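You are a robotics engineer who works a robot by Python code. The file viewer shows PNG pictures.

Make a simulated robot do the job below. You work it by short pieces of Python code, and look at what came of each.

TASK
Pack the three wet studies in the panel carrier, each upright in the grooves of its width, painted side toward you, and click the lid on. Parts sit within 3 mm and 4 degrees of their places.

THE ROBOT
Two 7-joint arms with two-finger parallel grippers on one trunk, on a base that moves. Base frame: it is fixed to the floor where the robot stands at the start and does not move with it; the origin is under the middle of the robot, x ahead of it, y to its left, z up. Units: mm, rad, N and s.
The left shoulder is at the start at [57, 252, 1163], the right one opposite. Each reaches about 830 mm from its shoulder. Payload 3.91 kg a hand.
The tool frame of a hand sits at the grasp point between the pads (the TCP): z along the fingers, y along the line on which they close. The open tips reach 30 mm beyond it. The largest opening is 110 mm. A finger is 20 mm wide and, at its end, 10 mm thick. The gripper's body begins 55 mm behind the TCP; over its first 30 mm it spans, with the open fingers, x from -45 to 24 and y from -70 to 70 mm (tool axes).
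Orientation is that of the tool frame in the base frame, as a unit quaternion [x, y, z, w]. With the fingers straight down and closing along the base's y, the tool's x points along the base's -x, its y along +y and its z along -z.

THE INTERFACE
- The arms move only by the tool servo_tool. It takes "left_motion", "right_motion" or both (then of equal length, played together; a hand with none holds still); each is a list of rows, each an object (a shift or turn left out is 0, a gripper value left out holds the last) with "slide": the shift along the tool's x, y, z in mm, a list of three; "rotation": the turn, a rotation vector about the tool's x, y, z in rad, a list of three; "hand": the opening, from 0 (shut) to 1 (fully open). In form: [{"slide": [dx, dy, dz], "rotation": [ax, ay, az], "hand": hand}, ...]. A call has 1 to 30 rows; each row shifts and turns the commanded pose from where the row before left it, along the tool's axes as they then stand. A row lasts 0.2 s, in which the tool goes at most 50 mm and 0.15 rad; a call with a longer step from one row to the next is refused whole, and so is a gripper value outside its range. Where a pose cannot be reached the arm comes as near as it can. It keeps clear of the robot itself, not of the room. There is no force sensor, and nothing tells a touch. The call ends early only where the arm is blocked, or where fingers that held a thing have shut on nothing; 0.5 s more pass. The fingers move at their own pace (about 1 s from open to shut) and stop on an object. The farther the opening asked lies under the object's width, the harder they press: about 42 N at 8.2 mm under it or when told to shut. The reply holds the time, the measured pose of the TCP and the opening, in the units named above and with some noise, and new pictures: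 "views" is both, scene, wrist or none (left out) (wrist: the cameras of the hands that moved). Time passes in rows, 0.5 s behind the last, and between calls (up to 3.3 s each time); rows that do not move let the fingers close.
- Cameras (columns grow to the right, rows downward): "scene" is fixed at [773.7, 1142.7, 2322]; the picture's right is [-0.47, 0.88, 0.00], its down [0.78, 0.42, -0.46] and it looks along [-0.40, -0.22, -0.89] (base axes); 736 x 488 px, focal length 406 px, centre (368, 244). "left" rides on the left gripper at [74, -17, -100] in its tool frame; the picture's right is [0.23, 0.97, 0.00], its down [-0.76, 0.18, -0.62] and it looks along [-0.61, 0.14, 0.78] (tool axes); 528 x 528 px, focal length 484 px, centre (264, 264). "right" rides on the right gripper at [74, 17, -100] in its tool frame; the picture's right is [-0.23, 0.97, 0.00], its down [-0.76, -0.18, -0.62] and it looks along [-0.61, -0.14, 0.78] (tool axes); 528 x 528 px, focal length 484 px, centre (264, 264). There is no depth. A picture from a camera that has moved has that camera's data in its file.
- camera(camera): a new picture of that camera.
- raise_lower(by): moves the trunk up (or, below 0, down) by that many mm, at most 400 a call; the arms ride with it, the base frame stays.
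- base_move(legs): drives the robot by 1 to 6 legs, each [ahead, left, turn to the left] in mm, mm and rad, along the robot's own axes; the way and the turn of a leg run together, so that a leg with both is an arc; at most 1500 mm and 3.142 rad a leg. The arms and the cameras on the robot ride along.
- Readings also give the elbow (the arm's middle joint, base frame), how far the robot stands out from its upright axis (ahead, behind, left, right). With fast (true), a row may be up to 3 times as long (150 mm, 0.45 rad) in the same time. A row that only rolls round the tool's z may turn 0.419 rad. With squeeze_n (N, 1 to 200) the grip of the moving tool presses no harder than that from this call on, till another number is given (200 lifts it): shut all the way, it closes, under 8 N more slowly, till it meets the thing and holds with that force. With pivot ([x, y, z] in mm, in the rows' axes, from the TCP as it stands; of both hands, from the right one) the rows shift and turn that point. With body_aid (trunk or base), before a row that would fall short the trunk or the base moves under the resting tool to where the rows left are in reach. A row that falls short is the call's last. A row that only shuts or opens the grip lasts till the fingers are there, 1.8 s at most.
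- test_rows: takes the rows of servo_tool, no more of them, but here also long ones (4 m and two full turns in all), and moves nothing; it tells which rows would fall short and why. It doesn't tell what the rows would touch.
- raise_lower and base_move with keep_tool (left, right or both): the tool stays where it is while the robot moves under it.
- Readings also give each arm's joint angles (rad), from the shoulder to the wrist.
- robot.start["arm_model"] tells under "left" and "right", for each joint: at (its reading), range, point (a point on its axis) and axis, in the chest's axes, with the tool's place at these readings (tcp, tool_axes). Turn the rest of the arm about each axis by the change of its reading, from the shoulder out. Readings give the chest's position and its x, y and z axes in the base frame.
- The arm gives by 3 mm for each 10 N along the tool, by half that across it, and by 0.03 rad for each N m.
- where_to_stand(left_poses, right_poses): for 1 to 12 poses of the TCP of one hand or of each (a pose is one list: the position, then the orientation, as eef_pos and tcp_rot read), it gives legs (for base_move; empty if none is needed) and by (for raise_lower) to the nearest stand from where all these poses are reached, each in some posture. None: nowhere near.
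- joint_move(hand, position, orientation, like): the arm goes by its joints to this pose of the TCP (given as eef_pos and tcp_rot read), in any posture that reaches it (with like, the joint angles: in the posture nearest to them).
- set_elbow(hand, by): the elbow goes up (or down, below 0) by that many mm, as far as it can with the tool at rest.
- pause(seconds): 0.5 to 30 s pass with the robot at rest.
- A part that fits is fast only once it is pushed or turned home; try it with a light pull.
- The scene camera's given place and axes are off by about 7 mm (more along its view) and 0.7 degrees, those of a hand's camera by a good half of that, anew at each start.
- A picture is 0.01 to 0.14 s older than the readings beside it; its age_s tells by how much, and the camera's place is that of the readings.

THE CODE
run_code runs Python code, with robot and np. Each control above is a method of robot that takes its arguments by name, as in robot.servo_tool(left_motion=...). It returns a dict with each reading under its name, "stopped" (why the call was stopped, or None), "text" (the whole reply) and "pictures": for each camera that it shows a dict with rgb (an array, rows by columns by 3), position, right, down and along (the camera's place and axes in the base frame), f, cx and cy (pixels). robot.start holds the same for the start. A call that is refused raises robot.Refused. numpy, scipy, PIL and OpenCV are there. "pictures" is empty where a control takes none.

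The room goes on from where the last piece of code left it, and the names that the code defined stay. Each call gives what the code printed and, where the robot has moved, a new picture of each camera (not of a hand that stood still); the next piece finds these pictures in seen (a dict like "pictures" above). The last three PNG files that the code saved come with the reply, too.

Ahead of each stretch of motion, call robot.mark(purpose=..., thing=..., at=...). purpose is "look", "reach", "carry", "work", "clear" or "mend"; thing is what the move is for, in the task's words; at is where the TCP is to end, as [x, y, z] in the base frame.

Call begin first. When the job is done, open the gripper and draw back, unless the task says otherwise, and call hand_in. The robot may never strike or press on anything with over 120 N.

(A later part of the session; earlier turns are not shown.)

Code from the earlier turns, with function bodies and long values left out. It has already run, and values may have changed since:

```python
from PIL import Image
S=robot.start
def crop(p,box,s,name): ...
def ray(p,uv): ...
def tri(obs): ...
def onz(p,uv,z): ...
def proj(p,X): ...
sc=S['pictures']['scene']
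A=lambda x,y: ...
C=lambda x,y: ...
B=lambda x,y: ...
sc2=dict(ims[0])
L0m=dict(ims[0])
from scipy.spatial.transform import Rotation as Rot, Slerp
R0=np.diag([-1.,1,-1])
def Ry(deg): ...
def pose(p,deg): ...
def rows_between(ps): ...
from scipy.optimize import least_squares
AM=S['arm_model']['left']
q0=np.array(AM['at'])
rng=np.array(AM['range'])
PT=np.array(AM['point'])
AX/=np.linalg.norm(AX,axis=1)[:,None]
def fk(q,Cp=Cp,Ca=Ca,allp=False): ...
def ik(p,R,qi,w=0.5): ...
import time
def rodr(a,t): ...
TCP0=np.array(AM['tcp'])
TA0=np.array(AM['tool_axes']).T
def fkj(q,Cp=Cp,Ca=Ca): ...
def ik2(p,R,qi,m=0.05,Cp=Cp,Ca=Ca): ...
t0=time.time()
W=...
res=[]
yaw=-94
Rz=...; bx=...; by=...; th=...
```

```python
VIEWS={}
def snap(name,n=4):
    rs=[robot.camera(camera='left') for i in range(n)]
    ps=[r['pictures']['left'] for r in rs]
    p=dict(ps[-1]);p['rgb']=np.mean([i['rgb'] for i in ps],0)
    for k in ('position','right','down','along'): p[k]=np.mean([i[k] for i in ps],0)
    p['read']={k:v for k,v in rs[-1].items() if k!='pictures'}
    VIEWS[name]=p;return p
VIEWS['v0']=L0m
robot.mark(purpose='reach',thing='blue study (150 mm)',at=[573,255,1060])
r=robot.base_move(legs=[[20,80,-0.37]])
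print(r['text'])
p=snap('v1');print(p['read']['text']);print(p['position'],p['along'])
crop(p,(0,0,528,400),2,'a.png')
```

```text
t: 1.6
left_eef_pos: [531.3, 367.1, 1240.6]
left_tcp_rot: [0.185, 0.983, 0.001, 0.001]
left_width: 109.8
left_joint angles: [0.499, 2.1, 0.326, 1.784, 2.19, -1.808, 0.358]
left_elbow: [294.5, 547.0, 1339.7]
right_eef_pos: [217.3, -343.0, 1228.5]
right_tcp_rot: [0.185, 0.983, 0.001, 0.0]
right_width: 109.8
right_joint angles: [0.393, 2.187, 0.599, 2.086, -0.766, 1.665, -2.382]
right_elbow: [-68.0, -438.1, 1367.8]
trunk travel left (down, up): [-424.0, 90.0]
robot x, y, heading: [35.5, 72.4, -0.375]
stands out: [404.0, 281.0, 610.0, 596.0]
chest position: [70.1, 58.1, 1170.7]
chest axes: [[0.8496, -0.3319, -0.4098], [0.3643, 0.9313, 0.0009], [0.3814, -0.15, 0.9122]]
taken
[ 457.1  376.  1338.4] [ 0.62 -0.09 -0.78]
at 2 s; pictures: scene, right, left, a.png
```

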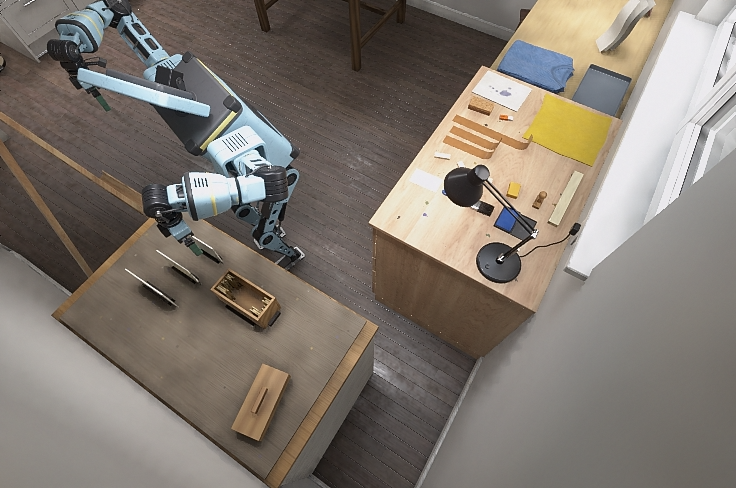

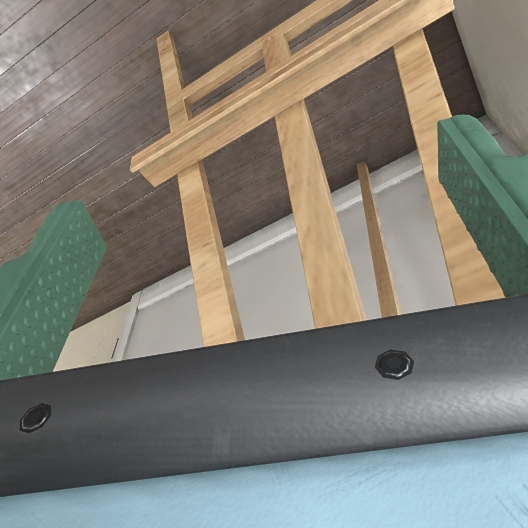

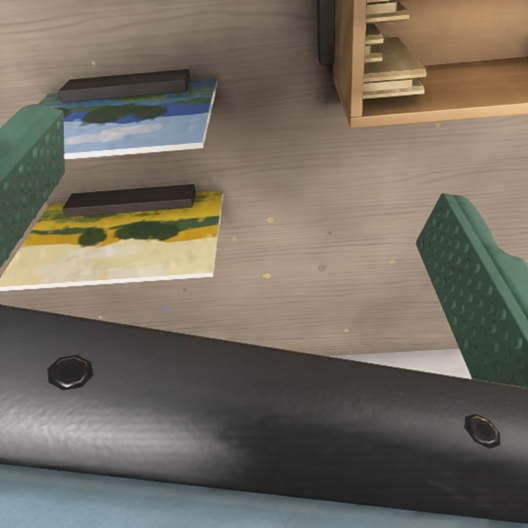

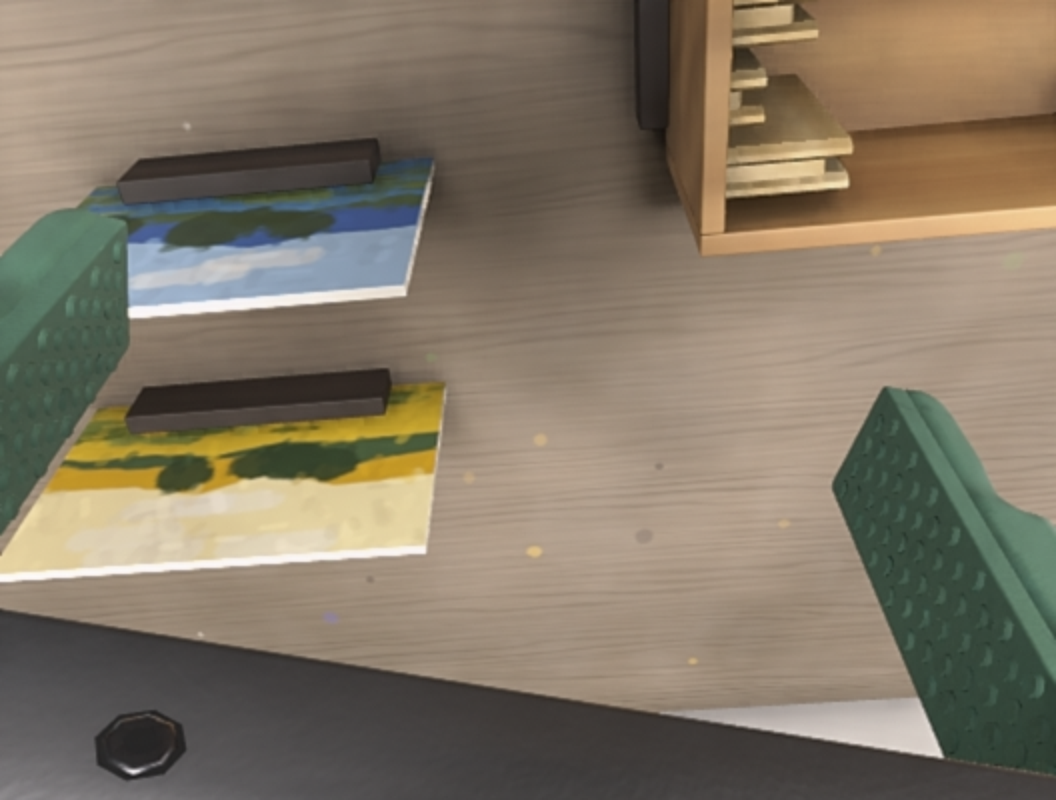

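```python
v0,v1=VIEWS['v0'],VIEWS['v1']
H=lambda x,y:(x/2,y/2)
B5=lambda x,y:(x/5,60+y/5)
for n,a,b in [('blue top back',B5(186,1184),H(405,295)),('blue bot front',B5(413,745),H(433,158)),('yel bot',B5(337,1125),H(445,382)),('box fr',C(48,660),H(701,255))]:
    print(n,*tri([(v0,a),(v1,b)]))
print(v1['read'])
LOG=[(S,v0),(r,v1)]
def camR(p):
    M=np.array([p['right'],p['down'],p['along']],float).T;u,s,vt=np.linalg.svd(M);return u@vt
for rd,p in LOG:
    R=Rot.from_quat(rd['left_tcp_rot']).as_matrix()
    print(R.T@(p['position']-rd['left_eef_pos']),np.round(R.T@camR(p),4).T.tolist())
    a,b=fk(np.array(rd['left_joint angles']),np.array(rd['chest position']),np.array(rd['chest axes']).T)
    print(' fk',b.T@(p['position']-a))
crop(v1,(310,0,450,140),8,'a.png')
```

```text
blue top back [ 588.29  316.83 1042.61] [0.0, 0.0]
blue bot front [585.97 316.25 911.09] [0.3, 0.3]
yel bot [693.36 300.24 914.75] [0.5, 0.5]
box fr [ 599.8   416.48 1016.87] [0.2, 0.2]
{'stopped': None, 'text': 'taken', 'taken': ''}
[ 72.7 -17.6 -99.7] [[0.2271, 0.9739, -0.0013], [-0.762, 0.1768, -0.623], [-0.6065, 0.1425, 0.7822]]
 fk [ 73.13 -17.04 -98.49]
[ 72.2  -18.45 -97.96] [[0.2268, 0.9739, 0.0002], [-0.7624, 0.1776, -0.6223], [-0.6061, 0.141, 0.7828]]
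 fk [ 72.82 -17.07 -98.72]
at 2 s; pictures: a.png
```

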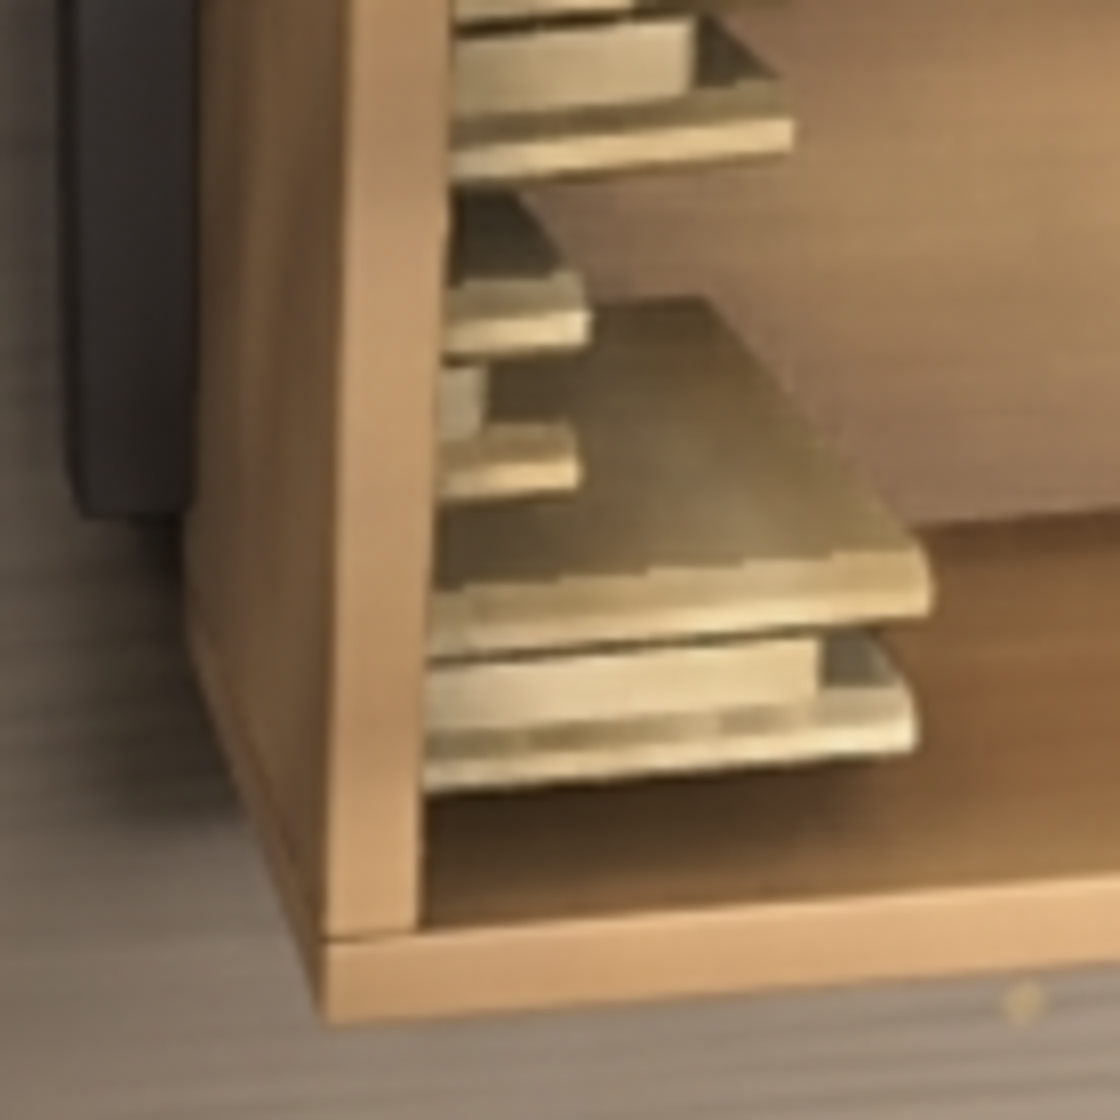

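```python
a_=np.radians(13.13);t_=np.radians(38.5)
_r=np.array([np.sin(a_),np.cos(a_),0]);_a=np.array([-np.sin(t_)*np.cos(a_),np.sin(t_)*np.sin(a_),np.cos(t_)])
RTC=np.array([_r,np.cross(_a,_r),_a]).T;PTC=np.array([74,-17.26,-100.])
def toolpose(p):
    R=camR(p)@RTC.T;return np.array(p['position'])-R@PTC,R
def rdpose(r): return np.array(r['left_eef_pos']),Rot.from_quat(r['left_tcp_rot']).as_matrix()
def ypr(R): return Rot.from_matrix(R@R0.T).as_euler('ZYX',degrees=True)
def plan(start,way,Rend=None,vmax=35,wmax=0.13,hand=None,blend=0,rspan=(0,1),hspan=(0,1),nmin=2):
    p0,Ra=start;Rb=Ra if Rend is None else Rend
    P=[np.array(p0,float)]+[np.array(w,float) for w in way];pts=[P[0]]
    for i in range(1,len(P)-1):
        a,b=P[i-1]-P[i],P[i+1]-P[i];la,lb=np.linalg.norm(a),np.linalg.norm(b)
        bl=blend[i-1] if hasattr(blend,'__len__') else blend
        s,e=P[i]+a/la*min(bl,la/2),P[i]+b/lb*min(bl,lb/2)
        pts+=[(1-t)**2*s+2*t*(1-t)*P[i]+t*t*e for t in np.linspace(0,1,12)]
    pts=np.array(pts+[P[-1]]);s=np.r_[0,np.cumsum(np.linalg.norm(np.diff(pts,axis=0),axis=1)+1e-9)]
    rv=Rot.from_matrix(Ra.T@Rb).as_rotvec()
    for n in range(nmin,31):
        k=np.arange(n)+.5;w=np.minimum(1,np.minimum(k,n-k)/2.0);u=np.r_[0,np.cumsum(w)]/w.sum()
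        ur=np.clip((u-rspan[0])/(rspan[1]-rspan[0]),0,1)
        if np.diff(u).max()*s[-1]<=vmax and np.diff(ur).max()*np.linalg.norm(rv)<=wmax: break
    ps=[(np.array([np.interp(x*s[-1],s,pts[:,j]) for j in range(3)]),Ra@Rot.from_rotvec(rv*y).as_matrix()) for x,y in zip(u,ur)]
    rows=rows_between(ps)
    if hand is not None:
        for rw,x in zip(rows,u[1:]):
            if x>=hspan[0]: rw['hand']=float(hand)
    return rows,ps[-1]
def go(name,way,Rend=None,**k):
    global CMD,last
    sq=k.pop('squeeze_n',None)
    rows,end=plan(CMD,way,Rend,**k)
    t=robot.test_rows(left_motion=rows)['text']
    if 'every row' not in t: print('NOT MOVED',t);return None
    last=robot.servo_tool(left_motion=rows,**({'squeeze_n':sq} if sq else {}));CMD=end
    return report(name)
def report(name):
    p=snap(name);p['read']={k:v for k,v in last.items() if k!='pictures'};LOG.append((last,p))
    a,b=toolpose(p);c,d=rdpose(last)
    print(name,'t',last['t'],'stopped',last['stopped'],'width',last['left_width'],'q',last['left_joint angles'])
    print(' cmd',CMD[0],ypr(CMD[1]));print(' cam',a,ypr(b));print(' rd ',c,ypr(d))
    return p
CMD=(np.array([531.,366.4,1239.5]),toolpose(v1)[1])
print(toolpose(v1)[0],ypr(CMD[1]))
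robot.mark(purpose='reach',thing='blue study (150 mm)',at=[581,242,1057])
p=go('v2',[(562,305,1178)],Ry(-94),hand=0.4)
print(last['text'])
crop(p,(0,0,528,400),2,'a.png')
```

```text
[ 532.51  365.29 1238.53] [-21.34  -0.08   0.12]
v2 t 4.4 stopped None width 44.3 q [0.145, 2.079, 0.571, 1.843, 2.108, -1.663, -0.763]
 cmd [ 562.  305. 1178.] [-94.   0.   0.]
 cam [ 564.28  304.02 1177.42] [-94.47   0.18  -0.16]
 rd  [ 562.1  305.9 1177. ] [-94.37   0.16  -0.17]
t: 4.4
left_eef_pos: [562.1, 305.9, 1177.0]
left_tcp_rot: [0.734, 0.68, 0.0, -0.002]
left_width: 44.3
left_joint angles: [0.145, 2.079, 0.571, 1.843, 2.108, -1.663, -0.763]
left_elbow: [348.7, 526.1, 1322.6]
right_eef_pos: [217.7, -342.4, 1228.4]
right_tcp_rot: [0.185, 0.983, 0.0, 0.0]
right_width: 109.8
right_joint angles: [0.393, 2.187, 0.599, 2.086, -0.766, 1.665, -2.382]
right_elbow: [-68.0, -438.1, 1367.8]
left joints allow a turn about the tool's z of: [2.269, -4.014]
trunk travel left (down, up): [-424.0, 90.0]
robot x, y, heading: [35.6, 72.7, -0.375]
stands out: [468.0, 280.0, 614.0, 595.0]
chest position: [70.9, 60.2, 1171.0]
chest axes: [[0.8492, -0.3326, -0.4101], [0.3646, 0.9311, 0.0], [0.3819, -0.1495, 0.912]]
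at 4 s; pictures: scene, left, a.png
```

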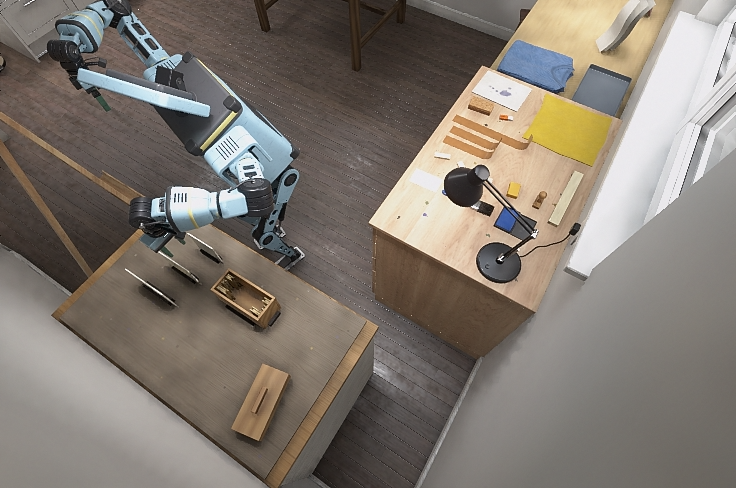

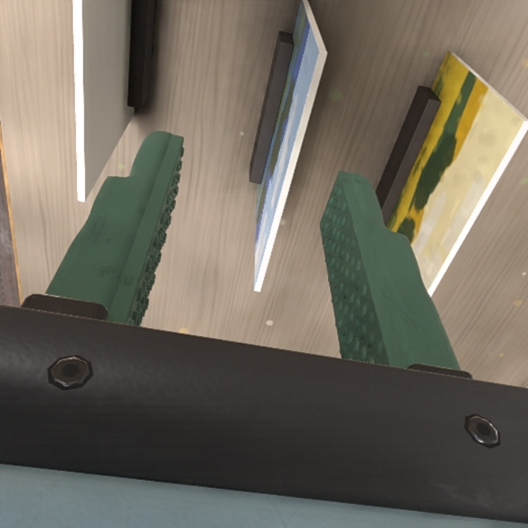

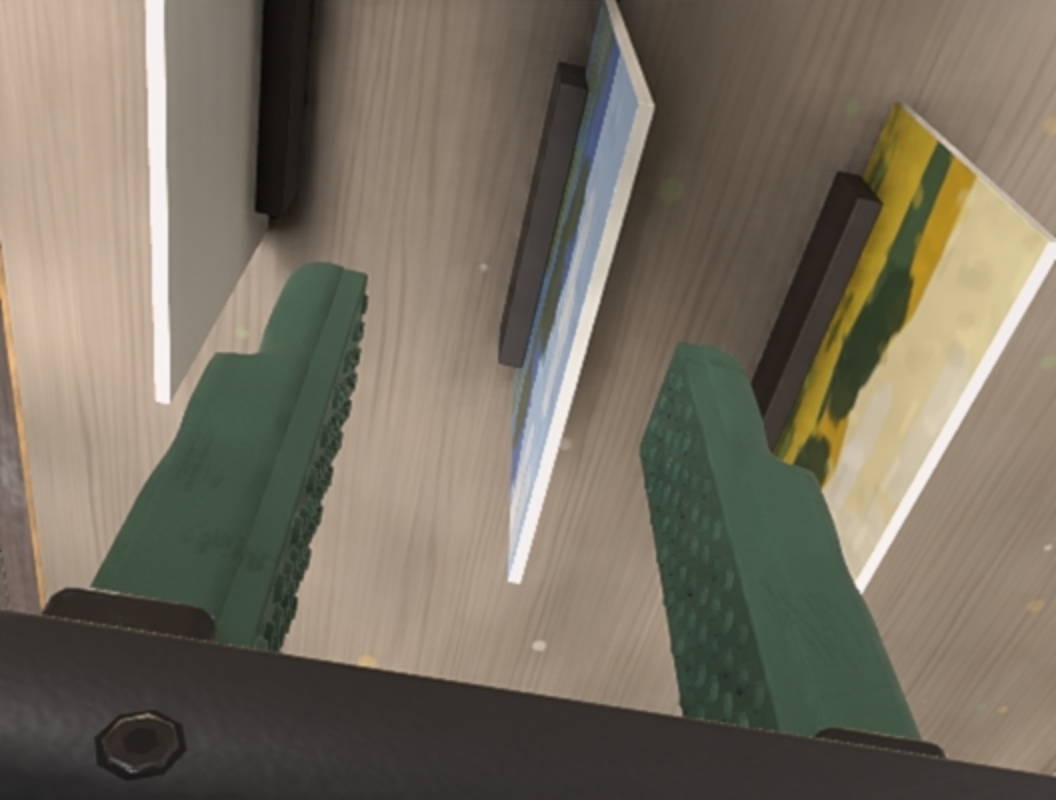

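```python
import cv2
from scipy import ndimage as ndi
from PIL import ImageDraw
def Rzd(d):
    c,s=np.cos(np.radians(d)),np.sin(np.radians(d));return np.array([[c,-s,0],[s,c,0],[0,0,1]])
PAR={'he':np.zeros(6),'box':np.array([561,524,-4.,1017,92,208,6,908]),
 'blue':np.array([581,242,-4,0,150,1042.5,911,4]),'yel':np.array([688,211,-4,0,180,1042.5,911,4]),'red':np.array([474,279,-4,0,120,1042.5,911,4]),'tz':np.array([908.])}
PRI={'he':(np.zeros(6),np.array([3,3,3,.4,.4,.4]))}
def cam(v,P=None):
    P=P or PAR;p=VIEWS[v]
    if 'Rm' not in p: p['Rm']=camR(p)
    R=p['Rm'];h=P['he']+P.get('d_'+v,0);R2=R@Rot.from_rotvec(np.radians(h[3:])).as_matrix()
    return dict(position=p['position']+R@h[:3],right=R2[:,0],down=R2[:,1],along=R2[:,2],f=p['f'],cx=p['cx'],cy=p['cy'],rgb=p['rgb'])
def pt(o,c,P,v=None):
    q=P[o]
    if o=='box':  # c=(sx,sy,top,inner)
        return Rzd(q[2])@np.array([c[0]*(q[4]/2-c[3]*q[6]),c[1]*(q[5]/2-c[3]*q[6]),0])+[q[0],q[1],q[3] if c[2] else q[7]]
    if o in CUSTOM: return CUSTOM[o](c,P,v)
    z=q[5] if c[2] else q[6]
    return Rzd(q[2])@np.array([c[0]*q[7]/2+np.radians(q[3])*(z-q[5]),c[1]*q[4]/2,0])+[q[0],q[1],z]
CUSTOM={}
def gmask(v):
    p=VIEWS[v]
    if 'mask' not in p:
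        im=p['rgb'];m=(im[...,1]>im[...,0]+8)&(im[...,1]>im[...,2]+3)&(im[...,2]>im[...,0]-4)
        m=ndi.binary_opening(m,iterations=2);yy,xx=np.mgrid[:528,:528];m|=yy>304+xx*0.157
        p['mask']=ndi.binary_dilation(m,iterations=5)
    return p['mask']
def samp(im,uv): return np.stack([ndi.map_coordinates(im[...,k],[uv[...,1]-.5,uv[...,0]-.5],order=1,mode='nearest') for k in range(3)],-1)
def measure(e,w):
    v,o,a,b=e[:4];t0,t1=e[4] if len(e)>4 else (.06,.94)
    c=cam(v);Pa,Pb=pt(o,a,PAR,v),pt(o,b,PAR,v)
    X=Pa+np.linspace(t0,t1,400)[:,None]*(Pb-Pa);uv=proj(c,X)
    ok=(uv>4).all(1)&(uv<524).all(1)&((X-c['position'])@c['along']>10);uv=uv[ok]
    if len(uv)<2: return np.zeros((0,2))
    ln=np.linalg.norm(uv[-1]-uv[0]);d=(uv[-1]-uv[0])/ln;n=np.array([-d[1],d[0]])
    uv=uv[0]+np.linspace(0,ln,max(3,min(25,int(ln/5))))[:,None]*d
    uv=uv[~gmask(v)[uv[:,1].astype(int),uv[:,0].astype(int)]]
    s=np.arange(-w-2,w+2.01,.1);out=[]
    for u in uv:
        pr=np.mean([samp(c['rgb'],u+s[:,None]*n+k*d) for k in np.linspace(-1,1,5)*min(2,ln/4)],0)
        g=np.linalg.norm(ndi.gaussian_filter1d(pr,6,axis=0,order=1),axis=1)*10
        i=np.argmax(g[20:-20])+20
        if 20<i<len(s)-21 and g[i]>3: out.append(u+s[i]*n)
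    return np.array(out).reshape(-1,2)
EDGES=[];SPOTS=[]
def fit(keys,w=2.5,edges=None,show=True,spots=True):
    E=EDGES if edges is None else edges
    M=[measure(e,w) for e in E];sz=[len(PAR[k]) for k in keys];x0=np.concatenate([PAR[k] for k in keys])
    SP=SPOTS if spots else []
    vs={e[0] for e in E}|{s[0] for s in SP}
    def unp(x):
        P=dict(PAR);P.update(zip(keys,np.split(x,np.cumsum(sz)[:-1])));return P
    def res(x,raw=False):
        P=unp(x);cs={v:cam(v,P) for v in vs};out=[]
        for e,m in zip(E,M):
            c=cs[e[0]];N=np.cross(pt(e[1],e[2],P,e[0])-c['position'],pt(e[1],e[3],P,e[0])-c['position'])
            l=np.array([N@c['right'],N@c['down'],N@c['along']]);l/=np.hypot(l[0],l[1])
            rr=(m-264)@l[:2]+c['f']*l[2]
            out.append(rr if raw else rr/0.3/np.sqrt(max(1,len(m)/3)))
        for v,k,uv in SP:
            rr=proj(cs[v],np.r_[P[k],P['tz']])-uv;out.append(rr if raw else rr/0.3)
        if raw: return out
        for k in keys:
            if k in PRI: out.append((P[k]-PRI[k][0])/PRI[k][1])
        out.append((x-x0)/50)
        return np.concatenate(out)
    r=least_squares(res,x0,loss='soft_l1',max_nfev=25);PAR.update(unp(r.x))
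    sd=np.sqrt(np.diag(np.linalg.inv(r.jac.T@r.jac)))
    if show:
        for k,s in zip(keys,np.split(sd,np.cumsum(sz)[:-1])):
            if not k.startswith('s_'): print(k,PAR[k],'+-',s)
        for e,rr in zip(list(E)+SP,res(r.x,True)):
            if len(rr) and np.sqrt(np.mean(rr**2))>0.6: print('  ',e[:4],len(rr),'mean %.2f sd %.2f'%(rr.mean(),rr.std()))
    return M
def overlay(v,box,s,name,edges=None,pts=()):
    c=cam(v);im=Image.fromarray(c['rgb'].astype(np.uint8)).crop(box);im=im.resize((im.width*s,im.height*s),Image.BICUBIC);d=ImageDraw.Draw(im)
    for e in (EDGES if edges is None else edges):
        if e[0]!=v: continue
        t0,t1=e[4] if len(e)>4 else (0,1);a,b=pt(e[1],e[2],PAR,v),pt(e[1],e[3],PAR,v)
        u=(proj(c,[a+t0*(b-a),a+t1*(b-a)])-box[:2])*s;d.line([tuple(x) for x in u],fill=(255,0,255))
    for X in pts:
        X=np.atleast_2d(X);u=(proj(c,X)-box[:2])*s
        if len(X)==1: d.ellipse([*(u[0]-3),*(u[0]+3)],outline=(255,0,0))
        else: d.line([tuple(x) for x in u],fill=(255,0,0))
    im.save(name)
def top_edges(v,o): return [(v,o,(-1,-1,1),(-1,1,1)),(v,o,(1,-1,1),(1,1,1))]
def end_edge(v,o,s): return [(v,o,(-1,s,1),(1,s,1),(.3,.7))]
def vert(v,o,sx,sy,t=(.06,.94)): return [(v,o,(sx,sy,1),(sx,sy,0),t)]
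def rim(v,sides,inner=(0,1)):
    D={'n':((-1,-1),(-1,1)),'f':((1,-1),(1,1)),'r':((-1,-1),(1,-1)),'l':((-1,1),(1,1))}
    return [(v,'box',D[s][0]+(1,i),D[s][1]+(1,i)) for s in sides for i in inner]
v2=VIEWS['v2']
print(tri([(v0,B5(186,1184)),(v1,H(405,295)),(v2,H(655,106))]))
print(tri([(v1,H(186,126)),(v2,H(484,267))]))
print(tri([(v0,B5(337,1125)),(v1,H(445,382)),(v2,H(896,102))]))
for uv in [H(515,583),H(647,105),H(163,403),H(863,592)]: print(onz(v2,uv,1042.5))
EDGES=rim('v0','nfrl')+rim('v1','fr')+[('v0','box',(-1,-1,1,0),(-1,-1,0,0)),('v0','box',(-1,1,1,0),(-1,1,0,0)),('v0','box',(-1,-1,0,0),(-1,1,0,0),(.02,.18)),('v0','box',(-1,-1,0,0),(-1,1,0,0),(.87,.98)),('v1','box',(1,-1,1,0),(1,-1,0,0))]
EDGES+=top_edges('v0','blue')+top_edges('v1','blue')+top_edges('v2','blue')+top_edges('v1','yel')+top_edges('v2','yel')+top_edges('v2','red')
EDGES+=end_edge('v2','blue',-1)+end_edge('v2','red',-1)+end_edge('v1','blue',1)+end_edge('v1','yel',1)+end_edge('v0','blue',1)
EDGES+=vert('v2','blue',-1,1)+vert('v2','blue',1,1)+vert('v2','blue',-1,-1,(.25,.8))+vert('v2','yel',1,1)+vert('v2','red',1,-1,(.1,.7))+vert('v1','yel',-1,-1)+vert('v0','red',1,1)+vert('v0','red',-1,1,(.4,.95))
EDGES+=[('v1','blue',(-1,-1,0),(-1,1,0),(.87,.97)),('v1','yel',(-1,-1,0),(-1,1,0),(.87,.97)),('v0','blue',(-1,-1,0),(-1,1,0),(.87,.97)),('v0','red',(-1,-1,0),(-1,1,0),(.87,.97)),('v2','yel',(-1,-1,0),(-1,1,0),(.87,.97))]
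overlay('v0',(0,50,528,400),2,'a.png');overlay('v1',(0,0,528,350),2,'b.png');overlay('v2',(0,0,528,350),2,'c.png')
```

```text
(array([ 590.53,  317.78, 1039.66]), [2.0, 1.8, 3.6])
(array([559.34, 214.67, 902.44]), [2.2, 2.2])
(array([695.87, 301.29, 911.78]), [2.4, 1.3, 3.6])
[ 579.83  172.1  1042.5 ]
[ 588.97  321.97 1042.5 ]
[ 472.37  223.85 1042.5 ]
[ 692.65  185.52 1042.5 ]
at 4 s; pictures: a.png, b.png, c.png
```

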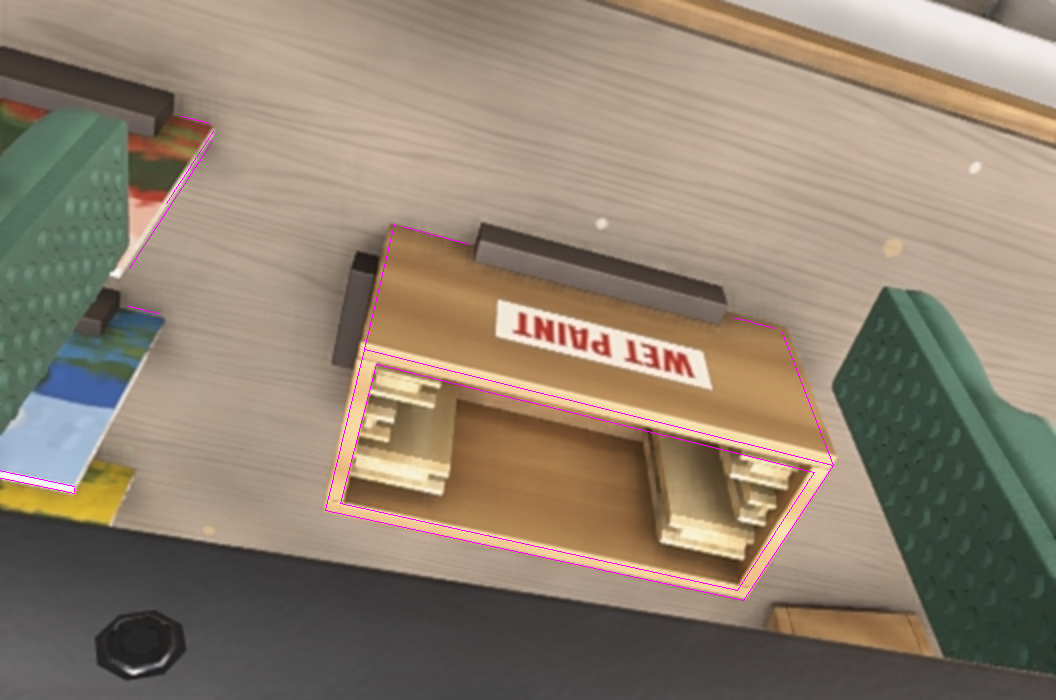

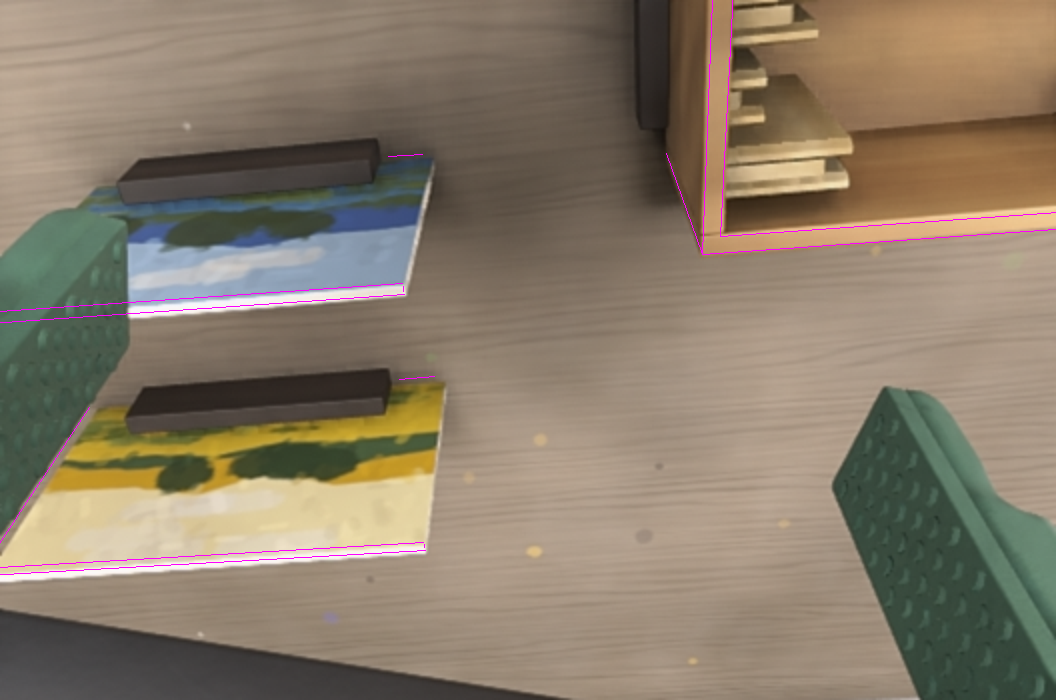

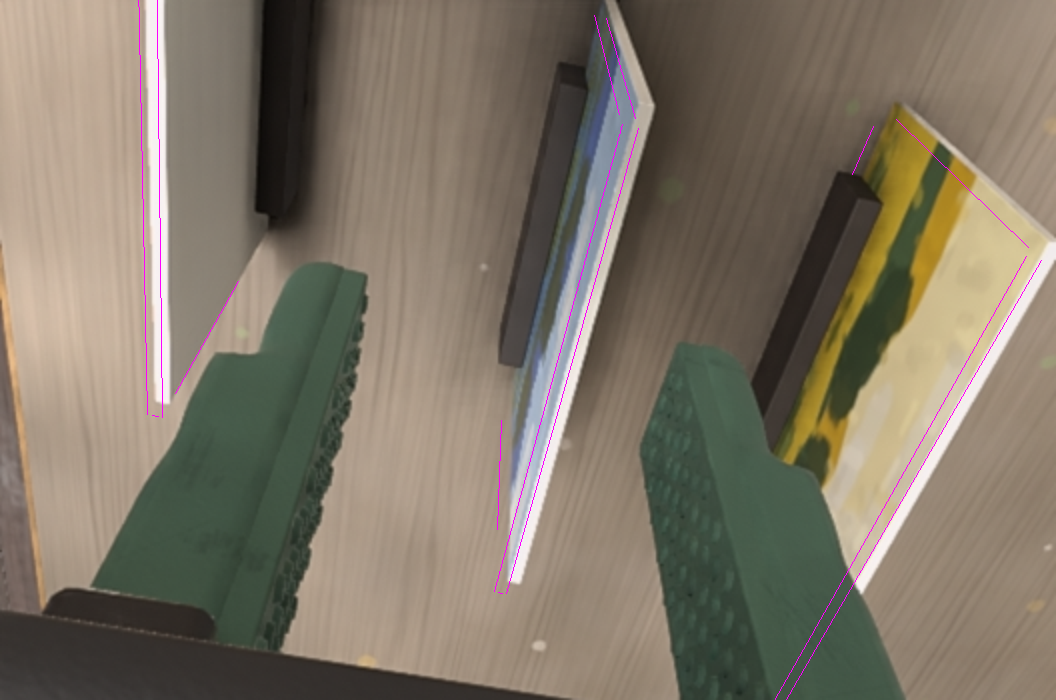

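```python
def pfit(keys,obs):
    sz=[len(PAR[k]) for k in keys];x0=np.concatenate([PAR[k] for k in keys])
    def unp(x):
        P=dict(PAR);P.update(zip(keys,np.split(x,np.cumsum(sz)[:-1])));return P
    def res(x):
        P=unp(x);out=[(proj(cam(v,P),pt(o,c,P,v))-uv)/.7 for v,o,c,uv in obs]
        for k in keys:
            if k in PRI: out.append((P[k]-PRI[k][0])/PRI[k][1])
        return np.concatenate(out+[(x-x0)/10])
    r=least_squares(res,x0,loss='soft_l1');PAR.update(unp(r.x));print(np.round(r.fun[:2*len(obs)]*.7,1))
    for k in keys: print(k,PAR[k])
for o,w_ in (('blue',150),('yel',180),('red',120)):
    PRI[o]=(np.array([*PAR[o][:2],-4,0,w_,1040,908,4]),np.array([99,99,3,1,3,10,10,.5]))
obs=[('v0','blue',(1,1,1),B5(186,1184)),('v1','blue',(1,1,1),H(405,295)),('v2','blue',(1,1,1),H(655,106)),('v2','blue',(1,-1,1),H(521,584)),('v2','blue',(-1,-1,1),H(508,582)),
('v0','blue',(-1,1,0),B5(413,745)),('v1','blue',(-1,1,0),H(433,158)),('v1','blue',(-1,-1,0),H(96,187)),
('v0','yel',(-1,1,0),B5(337,1125)),('v1','yel',(-1,1,0),H(445,382)),('v2','yel',(-1,1,0),H(896,102)),('v1','yel',(1,1,1),H(425,553)),('v1','yel',(-1,-1,0),H(99,408)),
('v2','red',(1,-1,1),H(170,404)),('v0','red',(1,1,1),B5(298,644)),('v0','red',(-1,1,0),B5(533,265)),
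('v0','box',(-1,-1,1,0),C(122,325)),('v0','box',(-1,1,1,0),C(1073,552)),('v0','box',(1,1,1,0),C(893,836)),('v0','box',(1,-1,1,0),C(48,660)),('v0','box',(-1,1,0,0),C(972,293)),('v0','box',(-1,-1,0,0),C(181,88)),('v1','box',(1,-1,1,0),H(701,255))]
pfit(['he','box','blue','yel','red'],obs)
def spot(v,uv,r=4):
    im=VIEWS[v]['rgb'];u=np.array(uv,float)
    for it in range(4):
        g=np.stack(np.meshgrid(np.arange(-r-2,r+2.1,.5),np.arange(-r-2,r+2.1,.5)),-1);rr=np.linalg.norm(g,axis=-1)
        s=samp(im,u+g);bg=np.median(s[rr>r],0);d=np.linalg.norm(s-bg,axis=-1)*(rr<=r);d=np.maximum(0,d-.4*d.max())
        u=u+(g*d[...,None]).sum((0,1))/d.sum()
    return u
def addspot(k,obs,r=4):
    for v,uv in obs: SPOTS.append((v,k,spot(v,uv,r)))
    if k not in PAR: PAR[k]=onz(cam(obs[0][0]),obs[0][1],PAR['tz'][0])[:2]
for a,b in [(H(186,126),H(484,267)),(H(432,357),H(853,107)),(H(200,634),H(1047,547))]:
    print(tri([(cam('v1'),spot('v1',a)),(cam('v2'),spot('v2',b))]))
print(tri([(cam('v0'),spot('v0',B5(523,1275))),(cam('v1'),spot('v1',H(540,439),5))]))
addspot('s_1',[('v1',H(186,126)),('v2',H(484,267))])
addspot('s_2',[('v1',H(540,439)),('v0',B5(523,1275))],5)
KEYS=['he','box','blue','yel','red','tz','s_1','s_2']
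fit(KEYS,2.0,show=False);M=fit(KEYS,1.5)
overlay('v2',(0,0,528,350),2,'c.png')
```

```text
[-0.6 -0.   0.3  0.1 -0.2  0.3 -0.1 -0.2  0.3 -0.2  0.5  0.2  0.4 -0.1
 -0.3 -0.   0.2  0.1 -0.2  0.  -0.  -0.   0.   0.  -0.1 -0.   0.  -0.
 -0.1 -0.   0.1  0.   0.2  0.2  0.2  0.  -0.2 -0.5 -0.1  0.1  0.1  0.2
 -0.3 -0.4  0.2  0. ]
he [ 1.41  3.8   2.24  0.09 -0.02  0.16]
box [ 563.98  526.03   -3.45 1014.74   95.37  210.53    6.    909.89]
blue [ 586.59  242.1    -3.61   -0.67  151.43 1040.58  908.09    4.11]
yel [ 695.64  211.22   -3.57   -0.19  179.1  1040.72  910.63    3.99]
red [ 477.7   279.27   -3.9     0.14  120.52 1040.7   911.15    4.02]
(array([560.57, 219.06, 915.64]), [0.0, 0.0])
(array([685.89, 295.97, 908.87]), [0.5, 0.5])
(array([835.27, 129.  , 934.11]), [1.9, 1.9])
(array([743.02, 343.44, 908.14]), [0.1, 0.1])
he [1.28 3.09 1.66 0.12 0.06 0.08] +- [0.46 1.87 2.3  0.08 0.08 0.05]
box [ 562.7   526.22   -3.4  1014.93   95.84  210.73    7.62  909.87] +- [0.32 0.29 0.08 2.95 0.18 0.28 0.08 3.01]
blue [ 586.77  242.5    -3.5    -0.13  152.12 1039.49  908.56    4.17] +- [0.19 0.2  0.08 0.13 0.35 2.91 2.96 0.09]
yel [ 698.14  209.93   -3.54    0.05  182.14 1036.93  904.78    4.3 ] +- [1.1  0.71 0.11 0.24 0.88 3.17 3.67 0.14]
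red [ 477.28  279.64   -3.55    0.25  120.18 1040.44  911.75    4.17] +- [1.1  0.88 0.13 0.2  2.71 4.36 3.8  0.12]
tz [909.53] +- [3.3]
   ('v1', 'blue', (-1, -1, 0), (-1, 1, 0)) 3 mean 0.30 sd 0.85
at 4 s; pictures: c.png
```

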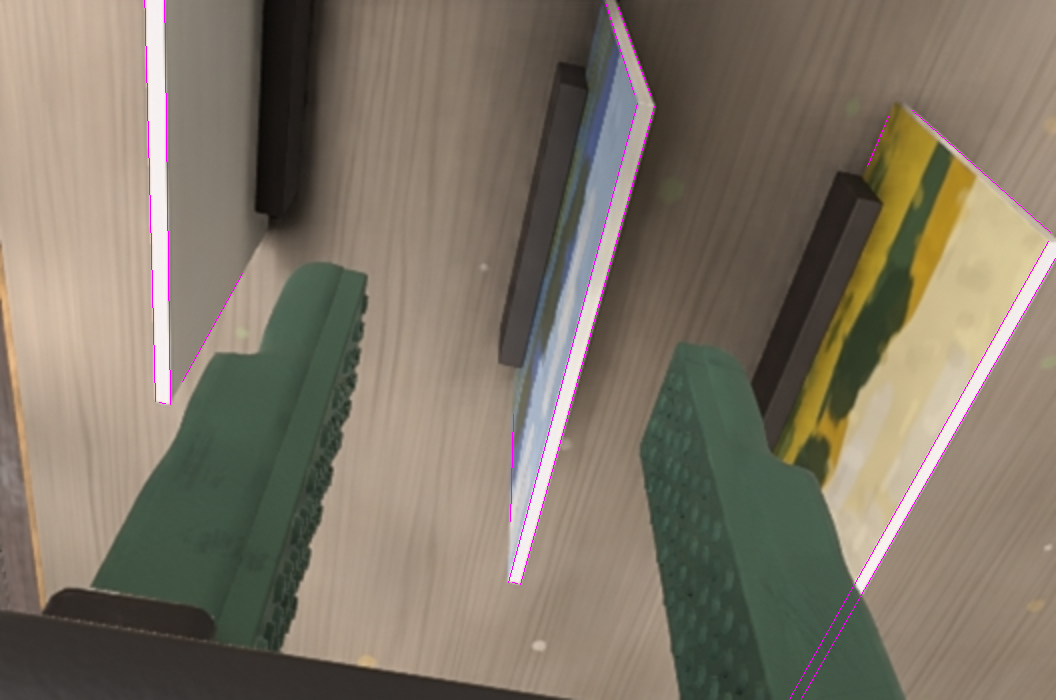

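```python
def camtool(v):
    c=cam(v);p,R=toolpose(VIEWS[v]);d=dict(c);d['position']=R.T@(c['position']-p)
    for k in ('right','down','along'): d[k]=R.T@c[k]
    return d
ct=camtool('v2');print(ct['position'])
def shifted(c,dy):
    d=dict(c);d['position']=c['position']-np.array([0,dy,0]);return d
print('R tip',tri([(shifted(ct,54.9),H(886,386)),(shifted(ct,22.15),H(678,343))]))
print('R tip far',tri([(shifted(ct,54.9),H(832,488)),(shifted(ct,22.15),H(640,450))]))
print('L tip',tri([(shifted(ct,-54.9),H(127,222)),(shifted(ct,-22.15),H(367,274))]))
for uv in [H(886,386),H(678,343),H(832,488),H(640,450),H(127,222),H(367,274)]: print(onz(ct,uv,30))
def onx(p,uv,x):
    o,d=ray(p,uv);return o+d*(x-o[0])/d[0]
for uv in [H(303,266),H(262,352),H(216,353),H(172,445),H(92,585),H(745,370),H(770,455),H(815,475),H(918,738)]: print(onx(ct,uv,8))
crop(v2,(80,110,440,270),3,'a.png')
```

```text
[  70.93  -15.23 -100.62]
R tip (array([11.5 , -0.91, 26.35]), [0.1, 0.1])
R tip far (array([-8.3 , -0.5 , 27.21]), [0.0, 0.0])
L tip (array([10.75, -2.13, 28.53]), [0.0, 0.0])
[ 9.92 55.95 30.  ]
[ 9.66 22.3  30.  ]
[-10.05  55.93  30.  ]
[-10.    22.45  30.  ]
[ 10.1 -57.5  30. ]
[ 10.02 -24.39  30.  ]
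[  8.   -33.71  32.47]
[  8.   -34.05   6.36]
[  8.   -39.03   4.  ]
[  8.   -38.63 -15.9 ]
[  8.   -39.21 -37.98]
[ 8.   33.43 29.23]
[ 8.   32.58  6.  ]
[ 8.   38.29  3.23]
[  8.    37.89 -40.5 ]
at 4 s; pictures: a.png
```

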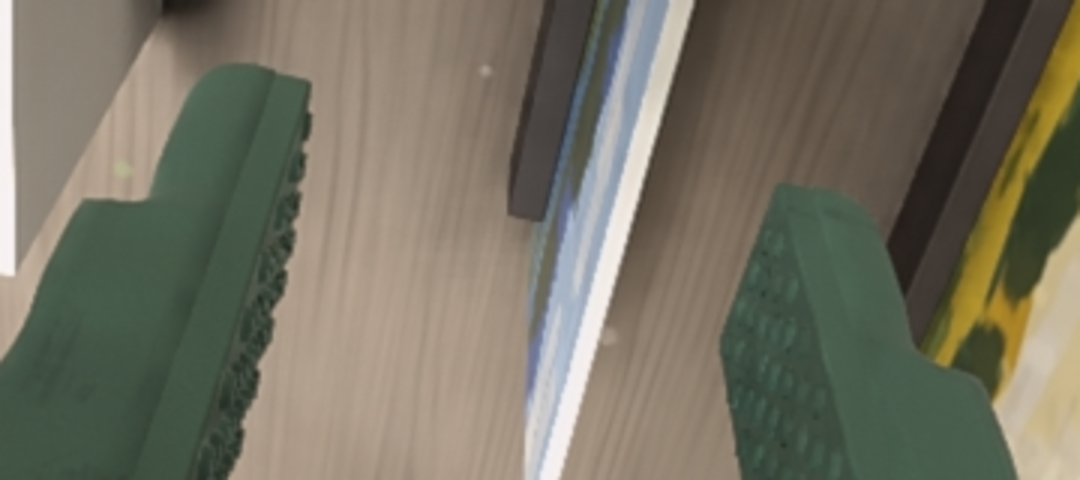

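```python
FC=np.array([1.2,-0.9,29.])  # fingertip centre in the camera-derived tool frame
Rg=Ry(-93.5)
def grasp_target(o,depth=17):
    return np.array([PAR[o][0],PAR[o][1],PAR[o][5]-depth])-Rg@FC
# the commanded pose, kept in the camera-derived tool frame
CMD=(CMD[0]+np.array([1.5,-1.1,-1.0]),CMD[1])
T=grasp_target('blue');print(T)
p=go('v3',[T+[0,0,62],T],Rg,blend=35,vmax=28,hand=0.27)
crop(p,(0,0,528,400),2,'a.png')
```

```text
[ 587.6   241.24 1051.49]
v3 t 6.3 stopped None width 29.3 q [-0.182, 2.196, 0.553, 1.92, 2.011, -1.276, -0.625]
 cmd [ 587.6   241.24 1051.49] [-93.5   0.    0. ]
 cam [ 587.69  241.91 1052.24] [-93.44  -0.11   0.01]
 rd  [ 585.5  242.8 1053.1] [-93.4   -0.16   0.17]
at 6 s; pictures: scene, left, a.png
```

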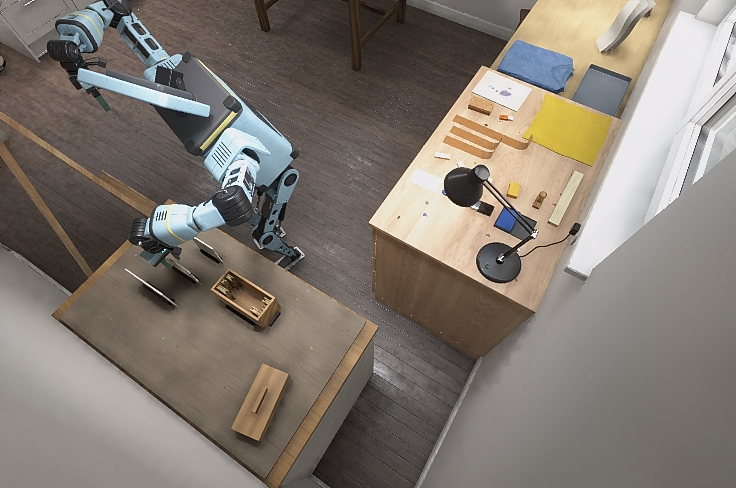

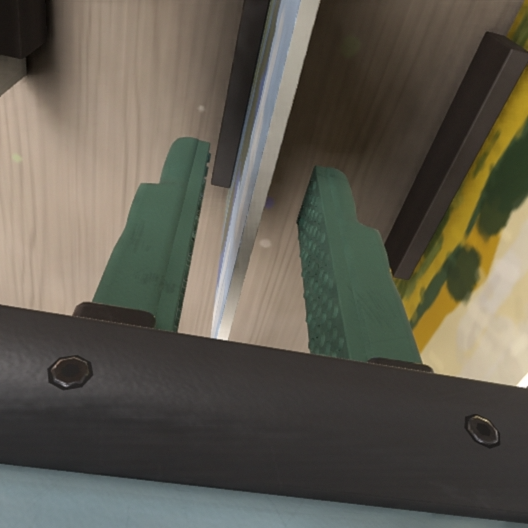

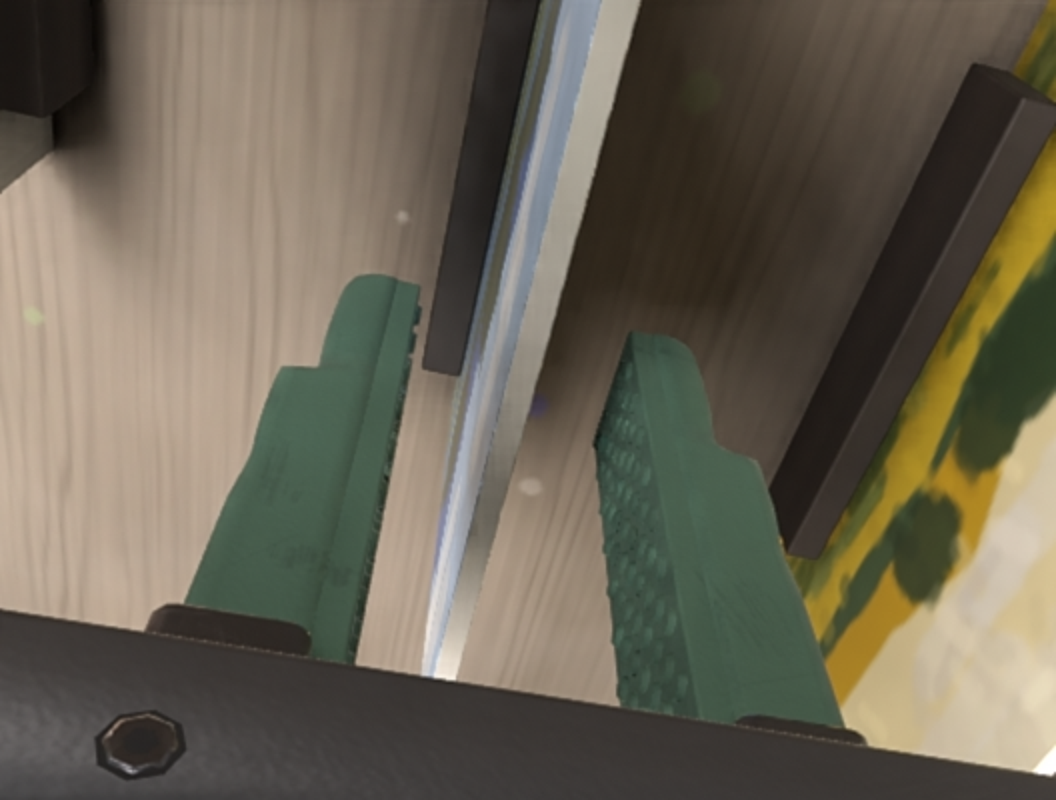

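```python
PAR['yel']=np.array([695.6,211.5,-3.5,0,181,1040,909,4.1])
EDGES+=top_edges('v3','blue')+vert('v3','red',1,-1,(.6,.97))+[('v3','red',(1,-1,0),(1,1,0),(.02,.08))]+vert('v3','blue',-1,-1,(.3,.95))
addspot('s_1',[('v3',H(403,216))],5)
addspot('s_3',[('v2',H(241,332)),('v3',H(33,316))],6)
KEYS+=['s_3']
overlay('v3',(0,0,528,400),2,'a.png')
fit(KEYS,1.8,show=False);M=fit(KEYS,1.5)
ct=camtool('v3');print(ct['position'])
for uv in [H(886,386),H(678,343),H(832,488),H(640,450),H(127,222),H(367,274),H(420,285),H(632,332),H(594,442)]: print(onz(ct,uv,29))
p_,R_=toolpose(VIEWS['v3'])
for c in [(0,-1,1),(0,1,1),(0,-1,0),(0,1,0)]: print(R_.T@(pt('blue',c,PAR)-p_))
def boxl(X): return Rzd(PAR['box'][2]).T@(X-PAR['box'][[0,1,3]])
def boxw(X): return np.array(X,float)@Rzd(PAR['box'][2]).T+PAR['box'][[0,1,3]]
def rectify(v,z,name,xr=(-60,60),yr=(-115,115),s=6):
    yy,xx=np.meshgrid(np.arange(yr[0],yr[1],1/s)+.5/s,np.arange(xr[0],xr[1],1/s)+.5/s)
    im=samp(VIEWS[v]['rgb'],proj(cam(v),boxw(np.stack([xx,yy,0*xx+z],-1))))
    im=Image.fromarray(im.astype(np.uint8));d=ImageDraw.Draw(im)
    for x in range(xr[0],xr[1],10):
        d.text((0,(x-xr[0])*s),str(x),fill=(0,255,255))
        for y in range(-110,115,10):
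            a,b=(y-yr[0])*s,(x-xr[0])*s;d.ellipse([a-1,b-1,a+1,b+1],fill=(0,0,255))
            if x==xr[0]: d.text((a,0),str(y),fill=(0,255,255))
    if name: im.save(name)
    return im
G=lambda x,y:(310+x/8,y/8)
crop(v0,(160,220,240,310),12,'b.png');crop(v0,(315,255,415,345),12,'c.png')
```

```text
he [1.5  3.45 2.2  0.24 0.03 0.02] +- [0.19 1.98 2.4  0.07 0.03 0.04]
box [ 562.69  526.19   -3.33 1013.97   95.79  210.73    7.64  908.57] +- [0.3  0.25 0.07 3.09 0.17 0.25 0.08 3.13]
blue [ 586.8   242.51   -3.47   -0.12  152.04 1039.    907.64    4.07] +- [0.18 0.19 0.06 0.08 0.32 3.08 3.11 0.06]
yel [ 698.19  209.8    -3.54    0.02  182.41 1036.23  903.41    4.29] +- [0.91 0.62 0.12 0.23 0.79 3.26 3.58 0.14]
red [ 478.01  280.13   -3.5     0.37  118.41 1042.34  910.09    4.14] +- [0.18 0.13 0.11 0.06 0.31 3.11 3.1  0.11]
tz [910.2] +- [3.26]
   ('v1', 'blue', (-1, -1, 0), (-1, 1, 0)) 3 mean 0.13 sd 0.85
   ('v1', 's_1', array([93.55, 62.94])) 2 mean 0.53 sd 0.65
   ('v2', 's_3', array([121.63, 167.72])) 2 mean -1.14 sd 0.03
[  70.38  -14.88 -100.42]
[10.3  55.35 29.  ]
[10.01 22.08 29.  ]
[-9.43 55.32 29.  ]
[-9.42 22.23 29.  ]
[ 10.35 -56.92  29.  ]
[ 10.32 -24.12  29.  ]
[ 10.38 -16.57  29.  ]
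[10.18 14.93 29.  ]
[-9.62 14.65 29.  ]
[-75.45  -0.98  13.38]
[76.59 -0.88 13.1 ]
[-75.21  -0.73 144.74]
[ 76.83  -0.63 144.46]
at 6 s; pictures: a.png, b.png, c.png
```

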